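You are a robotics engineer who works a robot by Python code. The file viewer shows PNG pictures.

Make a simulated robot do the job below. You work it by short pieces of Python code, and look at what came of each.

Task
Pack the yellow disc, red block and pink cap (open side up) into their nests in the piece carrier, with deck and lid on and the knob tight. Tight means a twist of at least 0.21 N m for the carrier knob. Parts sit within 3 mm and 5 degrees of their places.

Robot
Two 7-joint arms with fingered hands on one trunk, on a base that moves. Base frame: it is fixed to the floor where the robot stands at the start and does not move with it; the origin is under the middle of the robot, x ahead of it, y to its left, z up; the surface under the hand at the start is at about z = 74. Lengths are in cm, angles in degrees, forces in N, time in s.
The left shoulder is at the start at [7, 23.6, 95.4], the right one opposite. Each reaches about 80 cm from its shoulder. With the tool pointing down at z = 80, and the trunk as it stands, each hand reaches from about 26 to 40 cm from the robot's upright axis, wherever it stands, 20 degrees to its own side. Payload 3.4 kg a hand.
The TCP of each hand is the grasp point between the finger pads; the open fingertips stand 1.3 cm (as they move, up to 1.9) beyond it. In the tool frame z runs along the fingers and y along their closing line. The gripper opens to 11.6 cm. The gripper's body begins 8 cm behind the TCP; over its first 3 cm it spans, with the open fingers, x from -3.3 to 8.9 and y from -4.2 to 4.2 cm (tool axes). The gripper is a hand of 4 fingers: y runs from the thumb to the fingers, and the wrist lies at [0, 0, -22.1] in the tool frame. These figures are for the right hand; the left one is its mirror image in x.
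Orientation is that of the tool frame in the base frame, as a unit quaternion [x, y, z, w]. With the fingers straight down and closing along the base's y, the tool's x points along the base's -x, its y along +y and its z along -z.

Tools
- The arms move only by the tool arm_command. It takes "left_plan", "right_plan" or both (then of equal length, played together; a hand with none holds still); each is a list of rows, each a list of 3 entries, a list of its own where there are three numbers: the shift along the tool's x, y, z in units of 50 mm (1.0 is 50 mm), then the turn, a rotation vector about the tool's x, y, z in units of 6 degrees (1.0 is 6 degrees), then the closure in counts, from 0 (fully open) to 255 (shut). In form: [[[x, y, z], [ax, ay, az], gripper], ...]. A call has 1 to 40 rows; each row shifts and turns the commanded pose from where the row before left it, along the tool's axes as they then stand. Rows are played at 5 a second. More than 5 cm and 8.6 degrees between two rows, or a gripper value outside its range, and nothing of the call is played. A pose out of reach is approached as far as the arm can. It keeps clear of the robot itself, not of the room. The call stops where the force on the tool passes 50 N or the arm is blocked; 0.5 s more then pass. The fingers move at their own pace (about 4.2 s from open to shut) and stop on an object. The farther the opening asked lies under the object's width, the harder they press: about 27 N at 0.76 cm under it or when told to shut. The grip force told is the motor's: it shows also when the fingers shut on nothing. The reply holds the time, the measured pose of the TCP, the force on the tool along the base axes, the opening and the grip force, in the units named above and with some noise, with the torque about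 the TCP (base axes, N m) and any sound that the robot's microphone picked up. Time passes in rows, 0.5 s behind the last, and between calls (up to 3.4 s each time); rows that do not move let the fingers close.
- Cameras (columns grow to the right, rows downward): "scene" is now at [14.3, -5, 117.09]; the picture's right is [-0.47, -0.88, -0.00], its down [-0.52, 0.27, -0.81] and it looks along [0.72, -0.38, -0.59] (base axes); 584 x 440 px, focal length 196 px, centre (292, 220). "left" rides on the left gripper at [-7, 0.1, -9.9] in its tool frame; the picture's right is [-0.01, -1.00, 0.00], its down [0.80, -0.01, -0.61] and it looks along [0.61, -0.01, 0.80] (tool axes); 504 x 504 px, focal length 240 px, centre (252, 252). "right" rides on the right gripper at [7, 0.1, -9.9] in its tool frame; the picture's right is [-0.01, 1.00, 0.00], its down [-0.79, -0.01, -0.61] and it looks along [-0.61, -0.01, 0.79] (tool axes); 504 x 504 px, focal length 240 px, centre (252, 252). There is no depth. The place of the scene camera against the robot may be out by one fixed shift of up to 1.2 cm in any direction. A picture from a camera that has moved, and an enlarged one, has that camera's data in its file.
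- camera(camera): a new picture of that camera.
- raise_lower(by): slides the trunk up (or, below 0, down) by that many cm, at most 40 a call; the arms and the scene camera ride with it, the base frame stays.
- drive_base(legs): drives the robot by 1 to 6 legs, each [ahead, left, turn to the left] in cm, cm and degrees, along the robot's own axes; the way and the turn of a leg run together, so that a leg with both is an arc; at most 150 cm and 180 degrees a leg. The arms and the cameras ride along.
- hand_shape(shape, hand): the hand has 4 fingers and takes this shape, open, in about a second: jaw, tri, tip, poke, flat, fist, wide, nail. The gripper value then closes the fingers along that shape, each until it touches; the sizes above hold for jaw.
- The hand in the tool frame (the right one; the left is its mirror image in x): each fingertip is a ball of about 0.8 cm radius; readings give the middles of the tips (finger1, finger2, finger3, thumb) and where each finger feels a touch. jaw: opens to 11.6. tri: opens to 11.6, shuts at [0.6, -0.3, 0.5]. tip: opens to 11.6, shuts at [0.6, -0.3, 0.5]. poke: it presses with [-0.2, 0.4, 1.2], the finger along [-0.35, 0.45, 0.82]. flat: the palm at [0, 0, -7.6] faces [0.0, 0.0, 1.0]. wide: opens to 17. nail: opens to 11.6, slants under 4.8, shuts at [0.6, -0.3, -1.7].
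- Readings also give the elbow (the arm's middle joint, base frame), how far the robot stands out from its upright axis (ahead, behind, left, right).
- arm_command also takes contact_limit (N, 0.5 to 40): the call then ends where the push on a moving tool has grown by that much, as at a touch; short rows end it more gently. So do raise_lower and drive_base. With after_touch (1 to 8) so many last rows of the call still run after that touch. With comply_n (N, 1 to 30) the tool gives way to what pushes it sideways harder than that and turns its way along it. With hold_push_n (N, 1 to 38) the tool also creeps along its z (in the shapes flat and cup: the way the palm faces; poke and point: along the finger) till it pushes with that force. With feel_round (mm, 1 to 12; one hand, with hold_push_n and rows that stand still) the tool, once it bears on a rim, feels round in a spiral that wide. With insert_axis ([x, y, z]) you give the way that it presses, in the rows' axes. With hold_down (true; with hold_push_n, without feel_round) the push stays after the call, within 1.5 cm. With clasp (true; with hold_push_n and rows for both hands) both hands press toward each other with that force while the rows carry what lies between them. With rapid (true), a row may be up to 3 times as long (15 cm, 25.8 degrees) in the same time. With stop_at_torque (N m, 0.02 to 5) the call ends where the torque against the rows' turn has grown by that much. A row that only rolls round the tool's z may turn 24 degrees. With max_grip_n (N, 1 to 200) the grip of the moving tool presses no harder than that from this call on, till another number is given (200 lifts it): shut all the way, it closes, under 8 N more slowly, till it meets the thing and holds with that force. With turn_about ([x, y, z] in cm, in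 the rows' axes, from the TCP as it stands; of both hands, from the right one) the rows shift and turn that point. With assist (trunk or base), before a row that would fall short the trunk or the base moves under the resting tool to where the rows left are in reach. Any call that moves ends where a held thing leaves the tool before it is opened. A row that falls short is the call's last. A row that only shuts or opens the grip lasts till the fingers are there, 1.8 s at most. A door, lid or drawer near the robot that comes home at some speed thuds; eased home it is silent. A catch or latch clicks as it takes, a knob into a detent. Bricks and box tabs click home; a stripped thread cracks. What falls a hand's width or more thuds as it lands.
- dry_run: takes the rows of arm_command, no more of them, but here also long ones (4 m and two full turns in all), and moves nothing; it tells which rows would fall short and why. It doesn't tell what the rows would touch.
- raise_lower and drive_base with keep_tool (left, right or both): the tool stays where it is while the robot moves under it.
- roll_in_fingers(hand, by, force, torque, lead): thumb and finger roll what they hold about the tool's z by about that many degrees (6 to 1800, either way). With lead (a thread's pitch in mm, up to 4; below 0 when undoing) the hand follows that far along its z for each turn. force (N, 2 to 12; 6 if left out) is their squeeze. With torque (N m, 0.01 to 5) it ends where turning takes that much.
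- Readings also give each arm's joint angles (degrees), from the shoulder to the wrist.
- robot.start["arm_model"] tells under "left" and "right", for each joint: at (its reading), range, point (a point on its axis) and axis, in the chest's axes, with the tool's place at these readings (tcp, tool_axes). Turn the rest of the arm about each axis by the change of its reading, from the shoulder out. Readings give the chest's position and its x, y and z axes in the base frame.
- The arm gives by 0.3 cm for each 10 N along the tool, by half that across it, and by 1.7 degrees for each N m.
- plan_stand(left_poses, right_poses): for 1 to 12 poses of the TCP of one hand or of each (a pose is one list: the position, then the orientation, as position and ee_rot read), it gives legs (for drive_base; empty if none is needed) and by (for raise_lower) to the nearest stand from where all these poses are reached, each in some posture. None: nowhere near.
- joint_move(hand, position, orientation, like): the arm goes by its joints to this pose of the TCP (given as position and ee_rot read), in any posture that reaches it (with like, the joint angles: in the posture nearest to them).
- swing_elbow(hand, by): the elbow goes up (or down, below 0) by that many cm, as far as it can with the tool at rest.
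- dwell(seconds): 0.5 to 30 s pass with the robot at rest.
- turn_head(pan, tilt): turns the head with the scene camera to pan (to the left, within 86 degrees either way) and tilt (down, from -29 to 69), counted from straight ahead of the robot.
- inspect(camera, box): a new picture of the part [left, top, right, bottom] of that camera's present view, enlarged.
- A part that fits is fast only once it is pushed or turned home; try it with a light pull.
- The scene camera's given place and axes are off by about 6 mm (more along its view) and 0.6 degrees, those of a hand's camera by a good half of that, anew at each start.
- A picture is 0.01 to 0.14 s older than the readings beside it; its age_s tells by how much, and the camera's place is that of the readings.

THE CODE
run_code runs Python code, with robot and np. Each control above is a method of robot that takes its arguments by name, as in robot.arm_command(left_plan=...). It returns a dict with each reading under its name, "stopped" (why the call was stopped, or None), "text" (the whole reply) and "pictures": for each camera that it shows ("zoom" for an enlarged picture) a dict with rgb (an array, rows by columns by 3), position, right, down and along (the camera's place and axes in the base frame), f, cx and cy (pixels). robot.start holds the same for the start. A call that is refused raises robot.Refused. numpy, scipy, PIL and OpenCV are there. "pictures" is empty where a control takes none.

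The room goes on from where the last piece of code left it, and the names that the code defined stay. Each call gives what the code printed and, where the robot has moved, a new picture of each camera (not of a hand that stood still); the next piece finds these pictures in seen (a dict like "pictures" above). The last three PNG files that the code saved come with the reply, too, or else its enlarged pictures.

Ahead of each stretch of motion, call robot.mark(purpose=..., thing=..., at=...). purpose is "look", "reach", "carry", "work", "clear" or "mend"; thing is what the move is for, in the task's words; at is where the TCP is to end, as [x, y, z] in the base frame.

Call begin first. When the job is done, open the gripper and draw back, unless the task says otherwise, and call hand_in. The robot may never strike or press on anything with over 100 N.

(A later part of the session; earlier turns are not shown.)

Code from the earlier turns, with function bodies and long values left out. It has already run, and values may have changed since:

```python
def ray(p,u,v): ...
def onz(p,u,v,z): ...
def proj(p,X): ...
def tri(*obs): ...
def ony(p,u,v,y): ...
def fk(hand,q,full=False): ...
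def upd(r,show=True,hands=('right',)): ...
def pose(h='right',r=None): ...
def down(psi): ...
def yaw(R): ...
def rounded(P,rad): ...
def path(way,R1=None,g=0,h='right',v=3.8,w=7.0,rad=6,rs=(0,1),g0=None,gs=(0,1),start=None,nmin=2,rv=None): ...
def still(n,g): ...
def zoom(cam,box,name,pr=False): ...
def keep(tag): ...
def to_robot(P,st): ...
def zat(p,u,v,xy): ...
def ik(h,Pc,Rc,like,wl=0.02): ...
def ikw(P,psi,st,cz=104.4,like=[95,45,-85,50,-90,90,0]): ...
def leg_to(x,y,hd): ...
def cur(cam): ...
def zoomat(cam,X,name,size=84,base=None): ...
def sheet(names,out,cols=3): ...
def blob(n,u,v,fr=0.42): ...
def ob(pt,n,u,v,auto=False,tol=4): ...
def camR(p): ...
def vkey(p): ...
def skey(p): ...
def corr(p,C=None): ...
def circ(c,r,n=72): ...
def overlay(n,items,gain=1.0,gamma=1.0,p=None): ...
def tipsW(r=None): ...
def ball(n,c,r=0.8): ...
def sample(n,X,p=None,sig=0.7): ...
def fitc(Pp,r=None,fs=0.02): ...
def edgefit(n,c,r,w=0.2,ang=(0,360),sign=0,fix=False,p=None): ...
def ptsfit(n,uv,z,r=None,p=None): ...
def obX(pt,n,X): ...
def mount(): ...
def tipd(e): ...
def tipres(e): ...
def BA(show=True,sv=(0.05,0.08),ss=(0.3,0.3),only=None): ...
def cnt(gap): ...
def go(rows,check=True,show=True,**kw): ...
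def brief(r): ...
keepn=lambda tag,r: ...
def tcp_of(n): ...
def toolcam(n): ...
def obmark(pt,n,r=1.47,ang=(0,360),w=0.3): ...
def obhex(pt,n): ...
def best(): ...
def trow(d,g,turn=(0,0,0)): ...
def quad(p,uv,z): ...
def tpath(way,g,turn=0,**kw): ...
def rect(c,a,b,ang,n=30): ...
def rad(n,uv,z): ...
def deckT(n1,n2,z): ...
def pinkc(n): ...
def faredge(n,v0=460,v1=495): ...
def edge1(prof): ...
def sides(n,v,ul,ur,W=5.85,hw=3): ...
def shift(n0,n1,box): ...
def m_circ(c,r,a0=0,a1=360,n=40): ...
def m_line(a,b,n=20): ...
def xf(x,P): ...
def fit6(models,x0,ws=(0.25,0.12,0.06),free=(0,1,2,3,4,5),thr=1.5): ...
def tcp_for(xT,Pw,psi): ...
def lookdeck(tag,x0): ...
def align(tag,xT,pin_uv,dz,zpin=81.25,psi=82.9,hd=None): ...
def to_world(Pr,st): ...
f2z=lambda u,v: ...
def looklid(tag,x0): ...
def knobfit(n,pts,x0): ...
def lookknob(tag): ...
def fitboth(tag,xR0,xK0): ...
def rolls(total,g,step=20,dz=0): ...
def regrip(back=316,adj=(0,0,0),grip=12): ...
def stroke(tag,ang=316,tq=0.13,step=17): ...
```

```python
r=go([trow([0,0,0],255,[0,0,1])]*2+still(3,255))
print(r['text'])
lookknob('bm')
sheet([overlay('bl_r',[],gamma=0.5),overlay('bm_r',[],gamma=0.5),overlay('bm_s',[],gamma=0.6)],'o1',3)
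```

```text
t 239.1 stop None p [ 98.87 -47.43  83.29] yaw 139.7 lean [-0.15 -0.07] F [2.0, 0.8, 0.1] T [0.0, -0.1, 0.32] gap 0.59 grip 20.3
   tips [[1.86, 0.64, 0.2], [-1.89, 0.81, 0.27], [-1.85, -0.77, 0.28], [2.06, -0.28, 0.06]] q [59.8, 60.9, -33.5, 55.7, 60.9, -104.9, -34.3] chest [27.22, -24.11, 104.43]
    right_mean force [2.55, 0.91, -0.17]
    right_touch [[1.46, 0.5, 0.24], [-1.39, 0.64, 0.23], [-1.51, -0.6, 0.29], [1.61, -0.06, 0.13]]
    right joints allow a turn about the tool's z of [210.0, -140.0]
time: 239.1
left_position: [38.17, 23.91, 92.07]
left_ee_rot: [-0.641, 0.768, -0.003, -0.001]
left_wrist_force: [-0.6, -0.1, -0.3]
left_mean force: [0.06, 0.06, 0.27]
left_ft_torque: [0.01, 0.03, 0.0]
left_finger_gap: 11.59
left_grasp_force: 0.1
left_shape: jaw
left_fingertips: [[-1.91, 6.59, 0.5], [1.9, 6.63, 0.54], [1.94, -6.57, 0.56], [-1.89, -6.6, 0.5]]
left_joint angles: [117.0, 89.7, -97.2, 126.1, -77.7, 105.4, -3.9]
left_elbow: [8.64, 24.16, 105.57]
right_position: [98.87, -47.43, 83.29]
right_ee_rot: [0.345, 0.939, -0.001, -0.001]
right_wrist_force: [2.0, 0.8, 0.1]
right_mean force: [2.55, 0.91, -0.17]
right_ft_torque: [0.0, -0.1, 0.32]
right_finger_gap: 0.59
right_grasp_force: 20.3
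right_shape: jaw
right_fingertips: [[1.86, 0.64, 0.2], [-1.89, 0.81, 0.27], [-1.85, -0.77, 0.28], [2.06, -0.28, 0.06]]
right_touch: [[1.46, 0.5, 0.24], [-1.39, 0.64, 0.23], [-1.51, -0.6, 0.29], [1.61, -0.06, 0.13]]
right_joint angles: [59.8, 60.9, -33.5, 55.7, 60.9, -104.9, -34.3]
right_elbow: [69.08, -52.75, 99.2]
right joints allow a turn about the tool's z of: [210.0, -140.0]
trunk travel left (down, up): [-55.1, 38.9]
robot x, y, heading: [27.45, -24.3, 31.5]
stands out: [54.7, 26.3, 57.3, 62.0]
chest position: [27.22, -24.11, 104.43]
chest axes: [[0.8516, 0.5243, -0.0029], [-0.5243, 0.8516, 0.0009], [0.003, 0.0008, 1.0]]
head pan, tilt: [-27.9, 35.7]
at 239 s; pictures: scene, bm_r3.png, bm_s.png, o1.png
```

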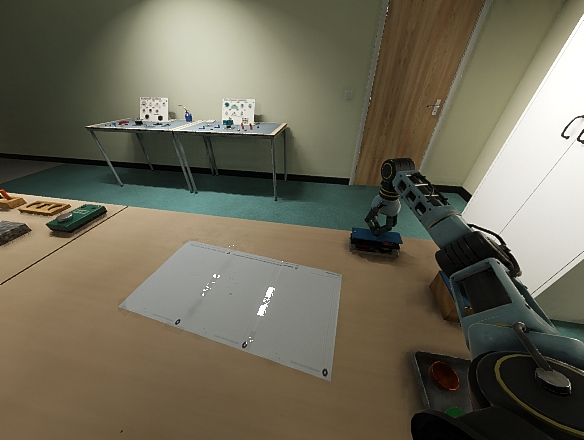

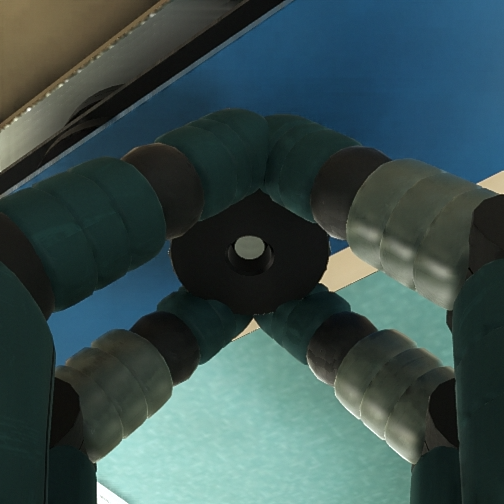

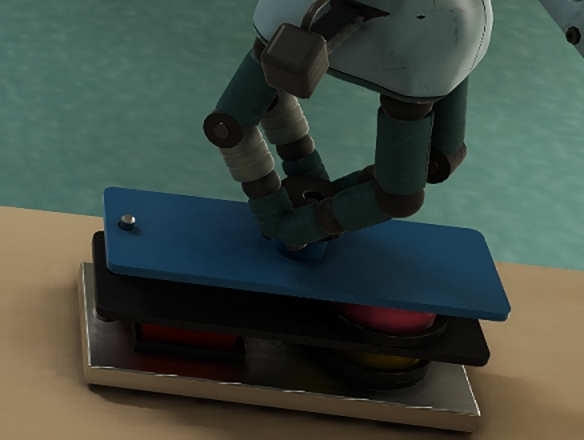

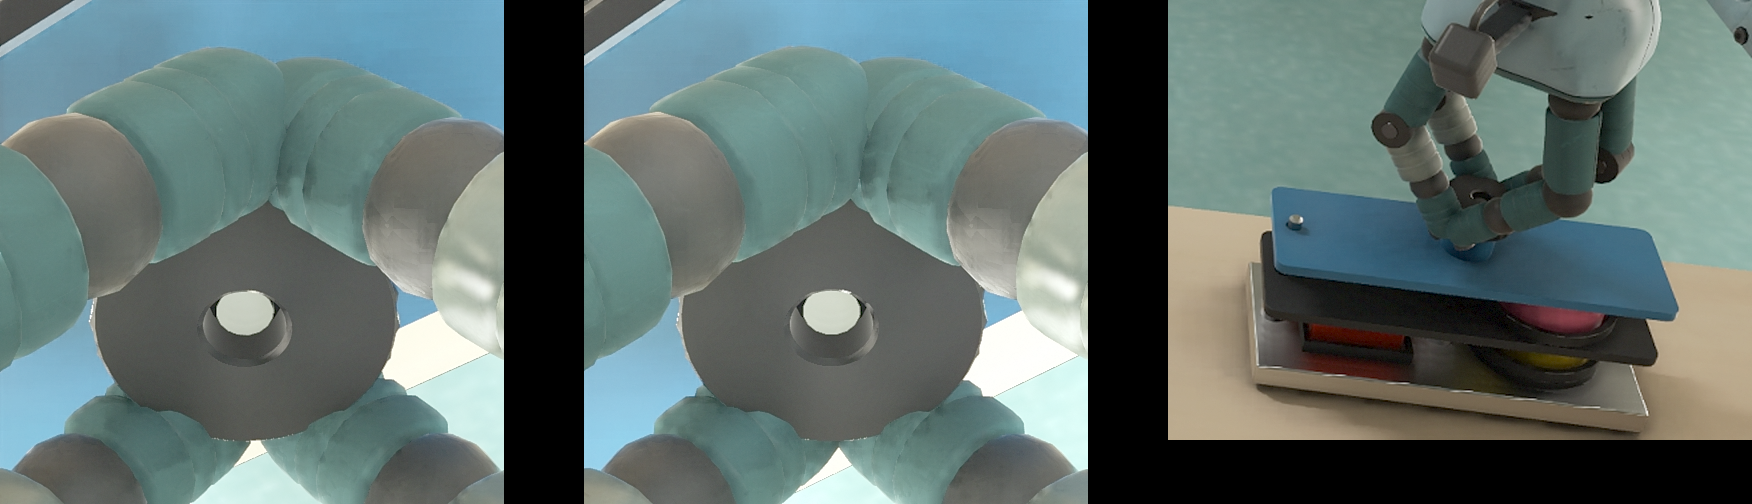

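```python
robot.mark(purpose='clear',thing='carrier knob',at=[74,-53,89])
s=best()
rows=[trow([0,0,0],cnt(3.2))]+path([[s[0][0],s[0][1],89],[74,-53,89]],down(192),0,g0=cnt(3.2),gs=(0,0.8),start=s,rad=3,rs=(0.2,1),v=2.6)+still(2,0)
r=go(rows)
zoomat('scene',[98.8,-47.6,79],'fin_s',52);zoomat('right',[98.8,-47.6,79],'fin_r',125);zoomat('right',[98.8,-47.6,81.5],'fin_r2',45);zoomat('left',[98.8,-47.6,79],'fin_l',70)
it=[rect([98.76,-47.63,77.87],8.42,2.93,82.9),rect([98.76,-47.63,80.6],8.45,2.93,82.9),circ([98.76,-47.63,83.45],1.6)]
sheet([overlay('fin_s',[],gamma=0.55),overlay('fin_r',[],gamma=0.55),overlay('fin_r2',[],gamma=0.5),overlay('fin_s',it,gamma=0.55),overlay('fin_r',it,gamma=0.55),overlay('fin_l',[],gamma=0.55)],'o1',3)
```

```text
t 244.2 stop None p [ 73.71 -52.81  89.06] yaw -168.6 lean [0. 0.] F [0.0, 0.2, 0.3] T [-0.01, 0.01, -0.03] gap 11.62 grip 0.1
   tips [[1.88, 6.6, 0.51], [-1.88, 6.57, 0.52], [-1.83, -6.62, 0.44], [1.82, -6.63, 0.44]] q [54.3, 131.5, -57.2, 125.7, 111.1, -80.4, -70.7] chest [27.11, -24.11, 104.48]
    right_mean force [0.04, 0.02, 0.17]
    right joints allow a turn about the tool's z of [250.0, -100.0]
at 244 s; pictures: scene, right, fin_r2.png, fin_l.png, o1.png
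```

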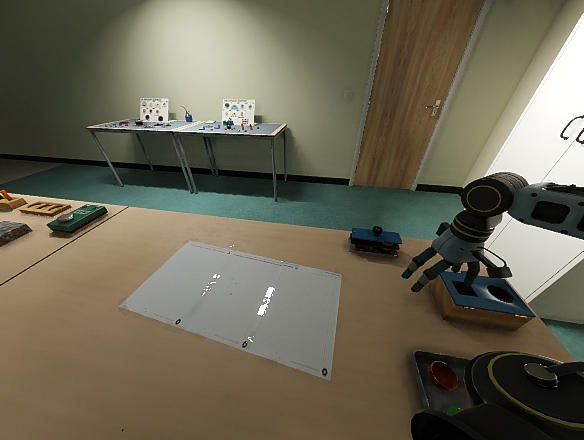

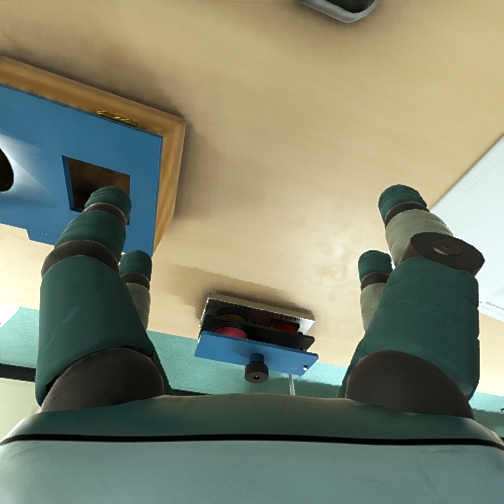

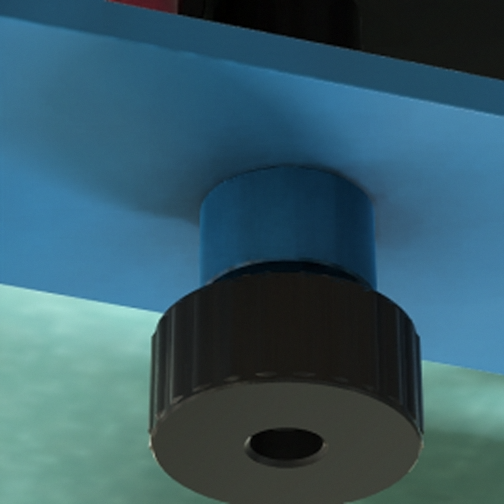

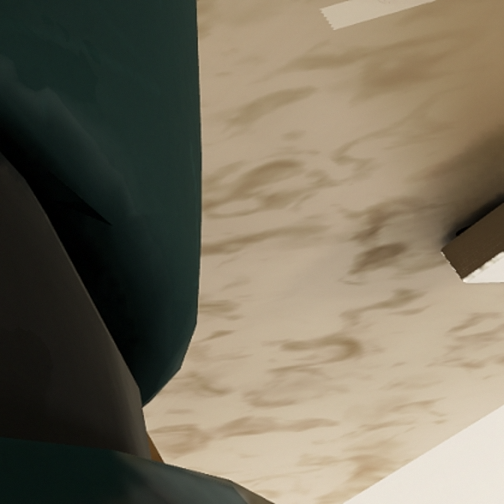

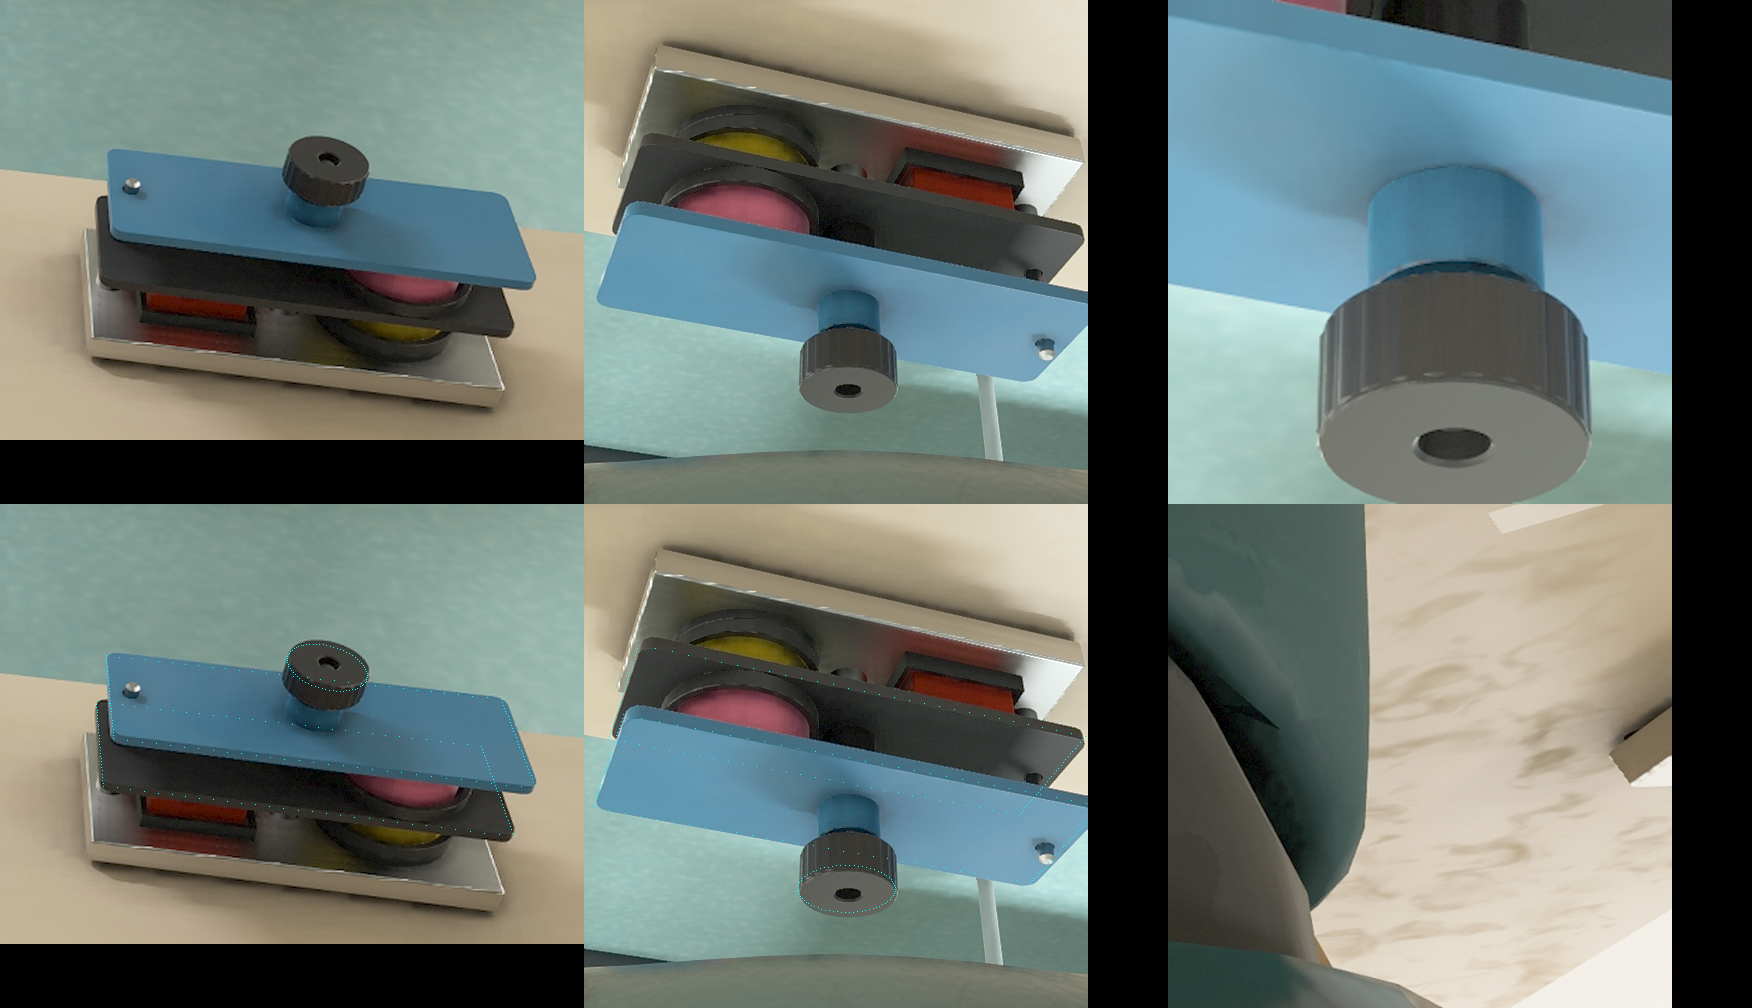

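Request:
hand_in()

```text
Handed in.
```

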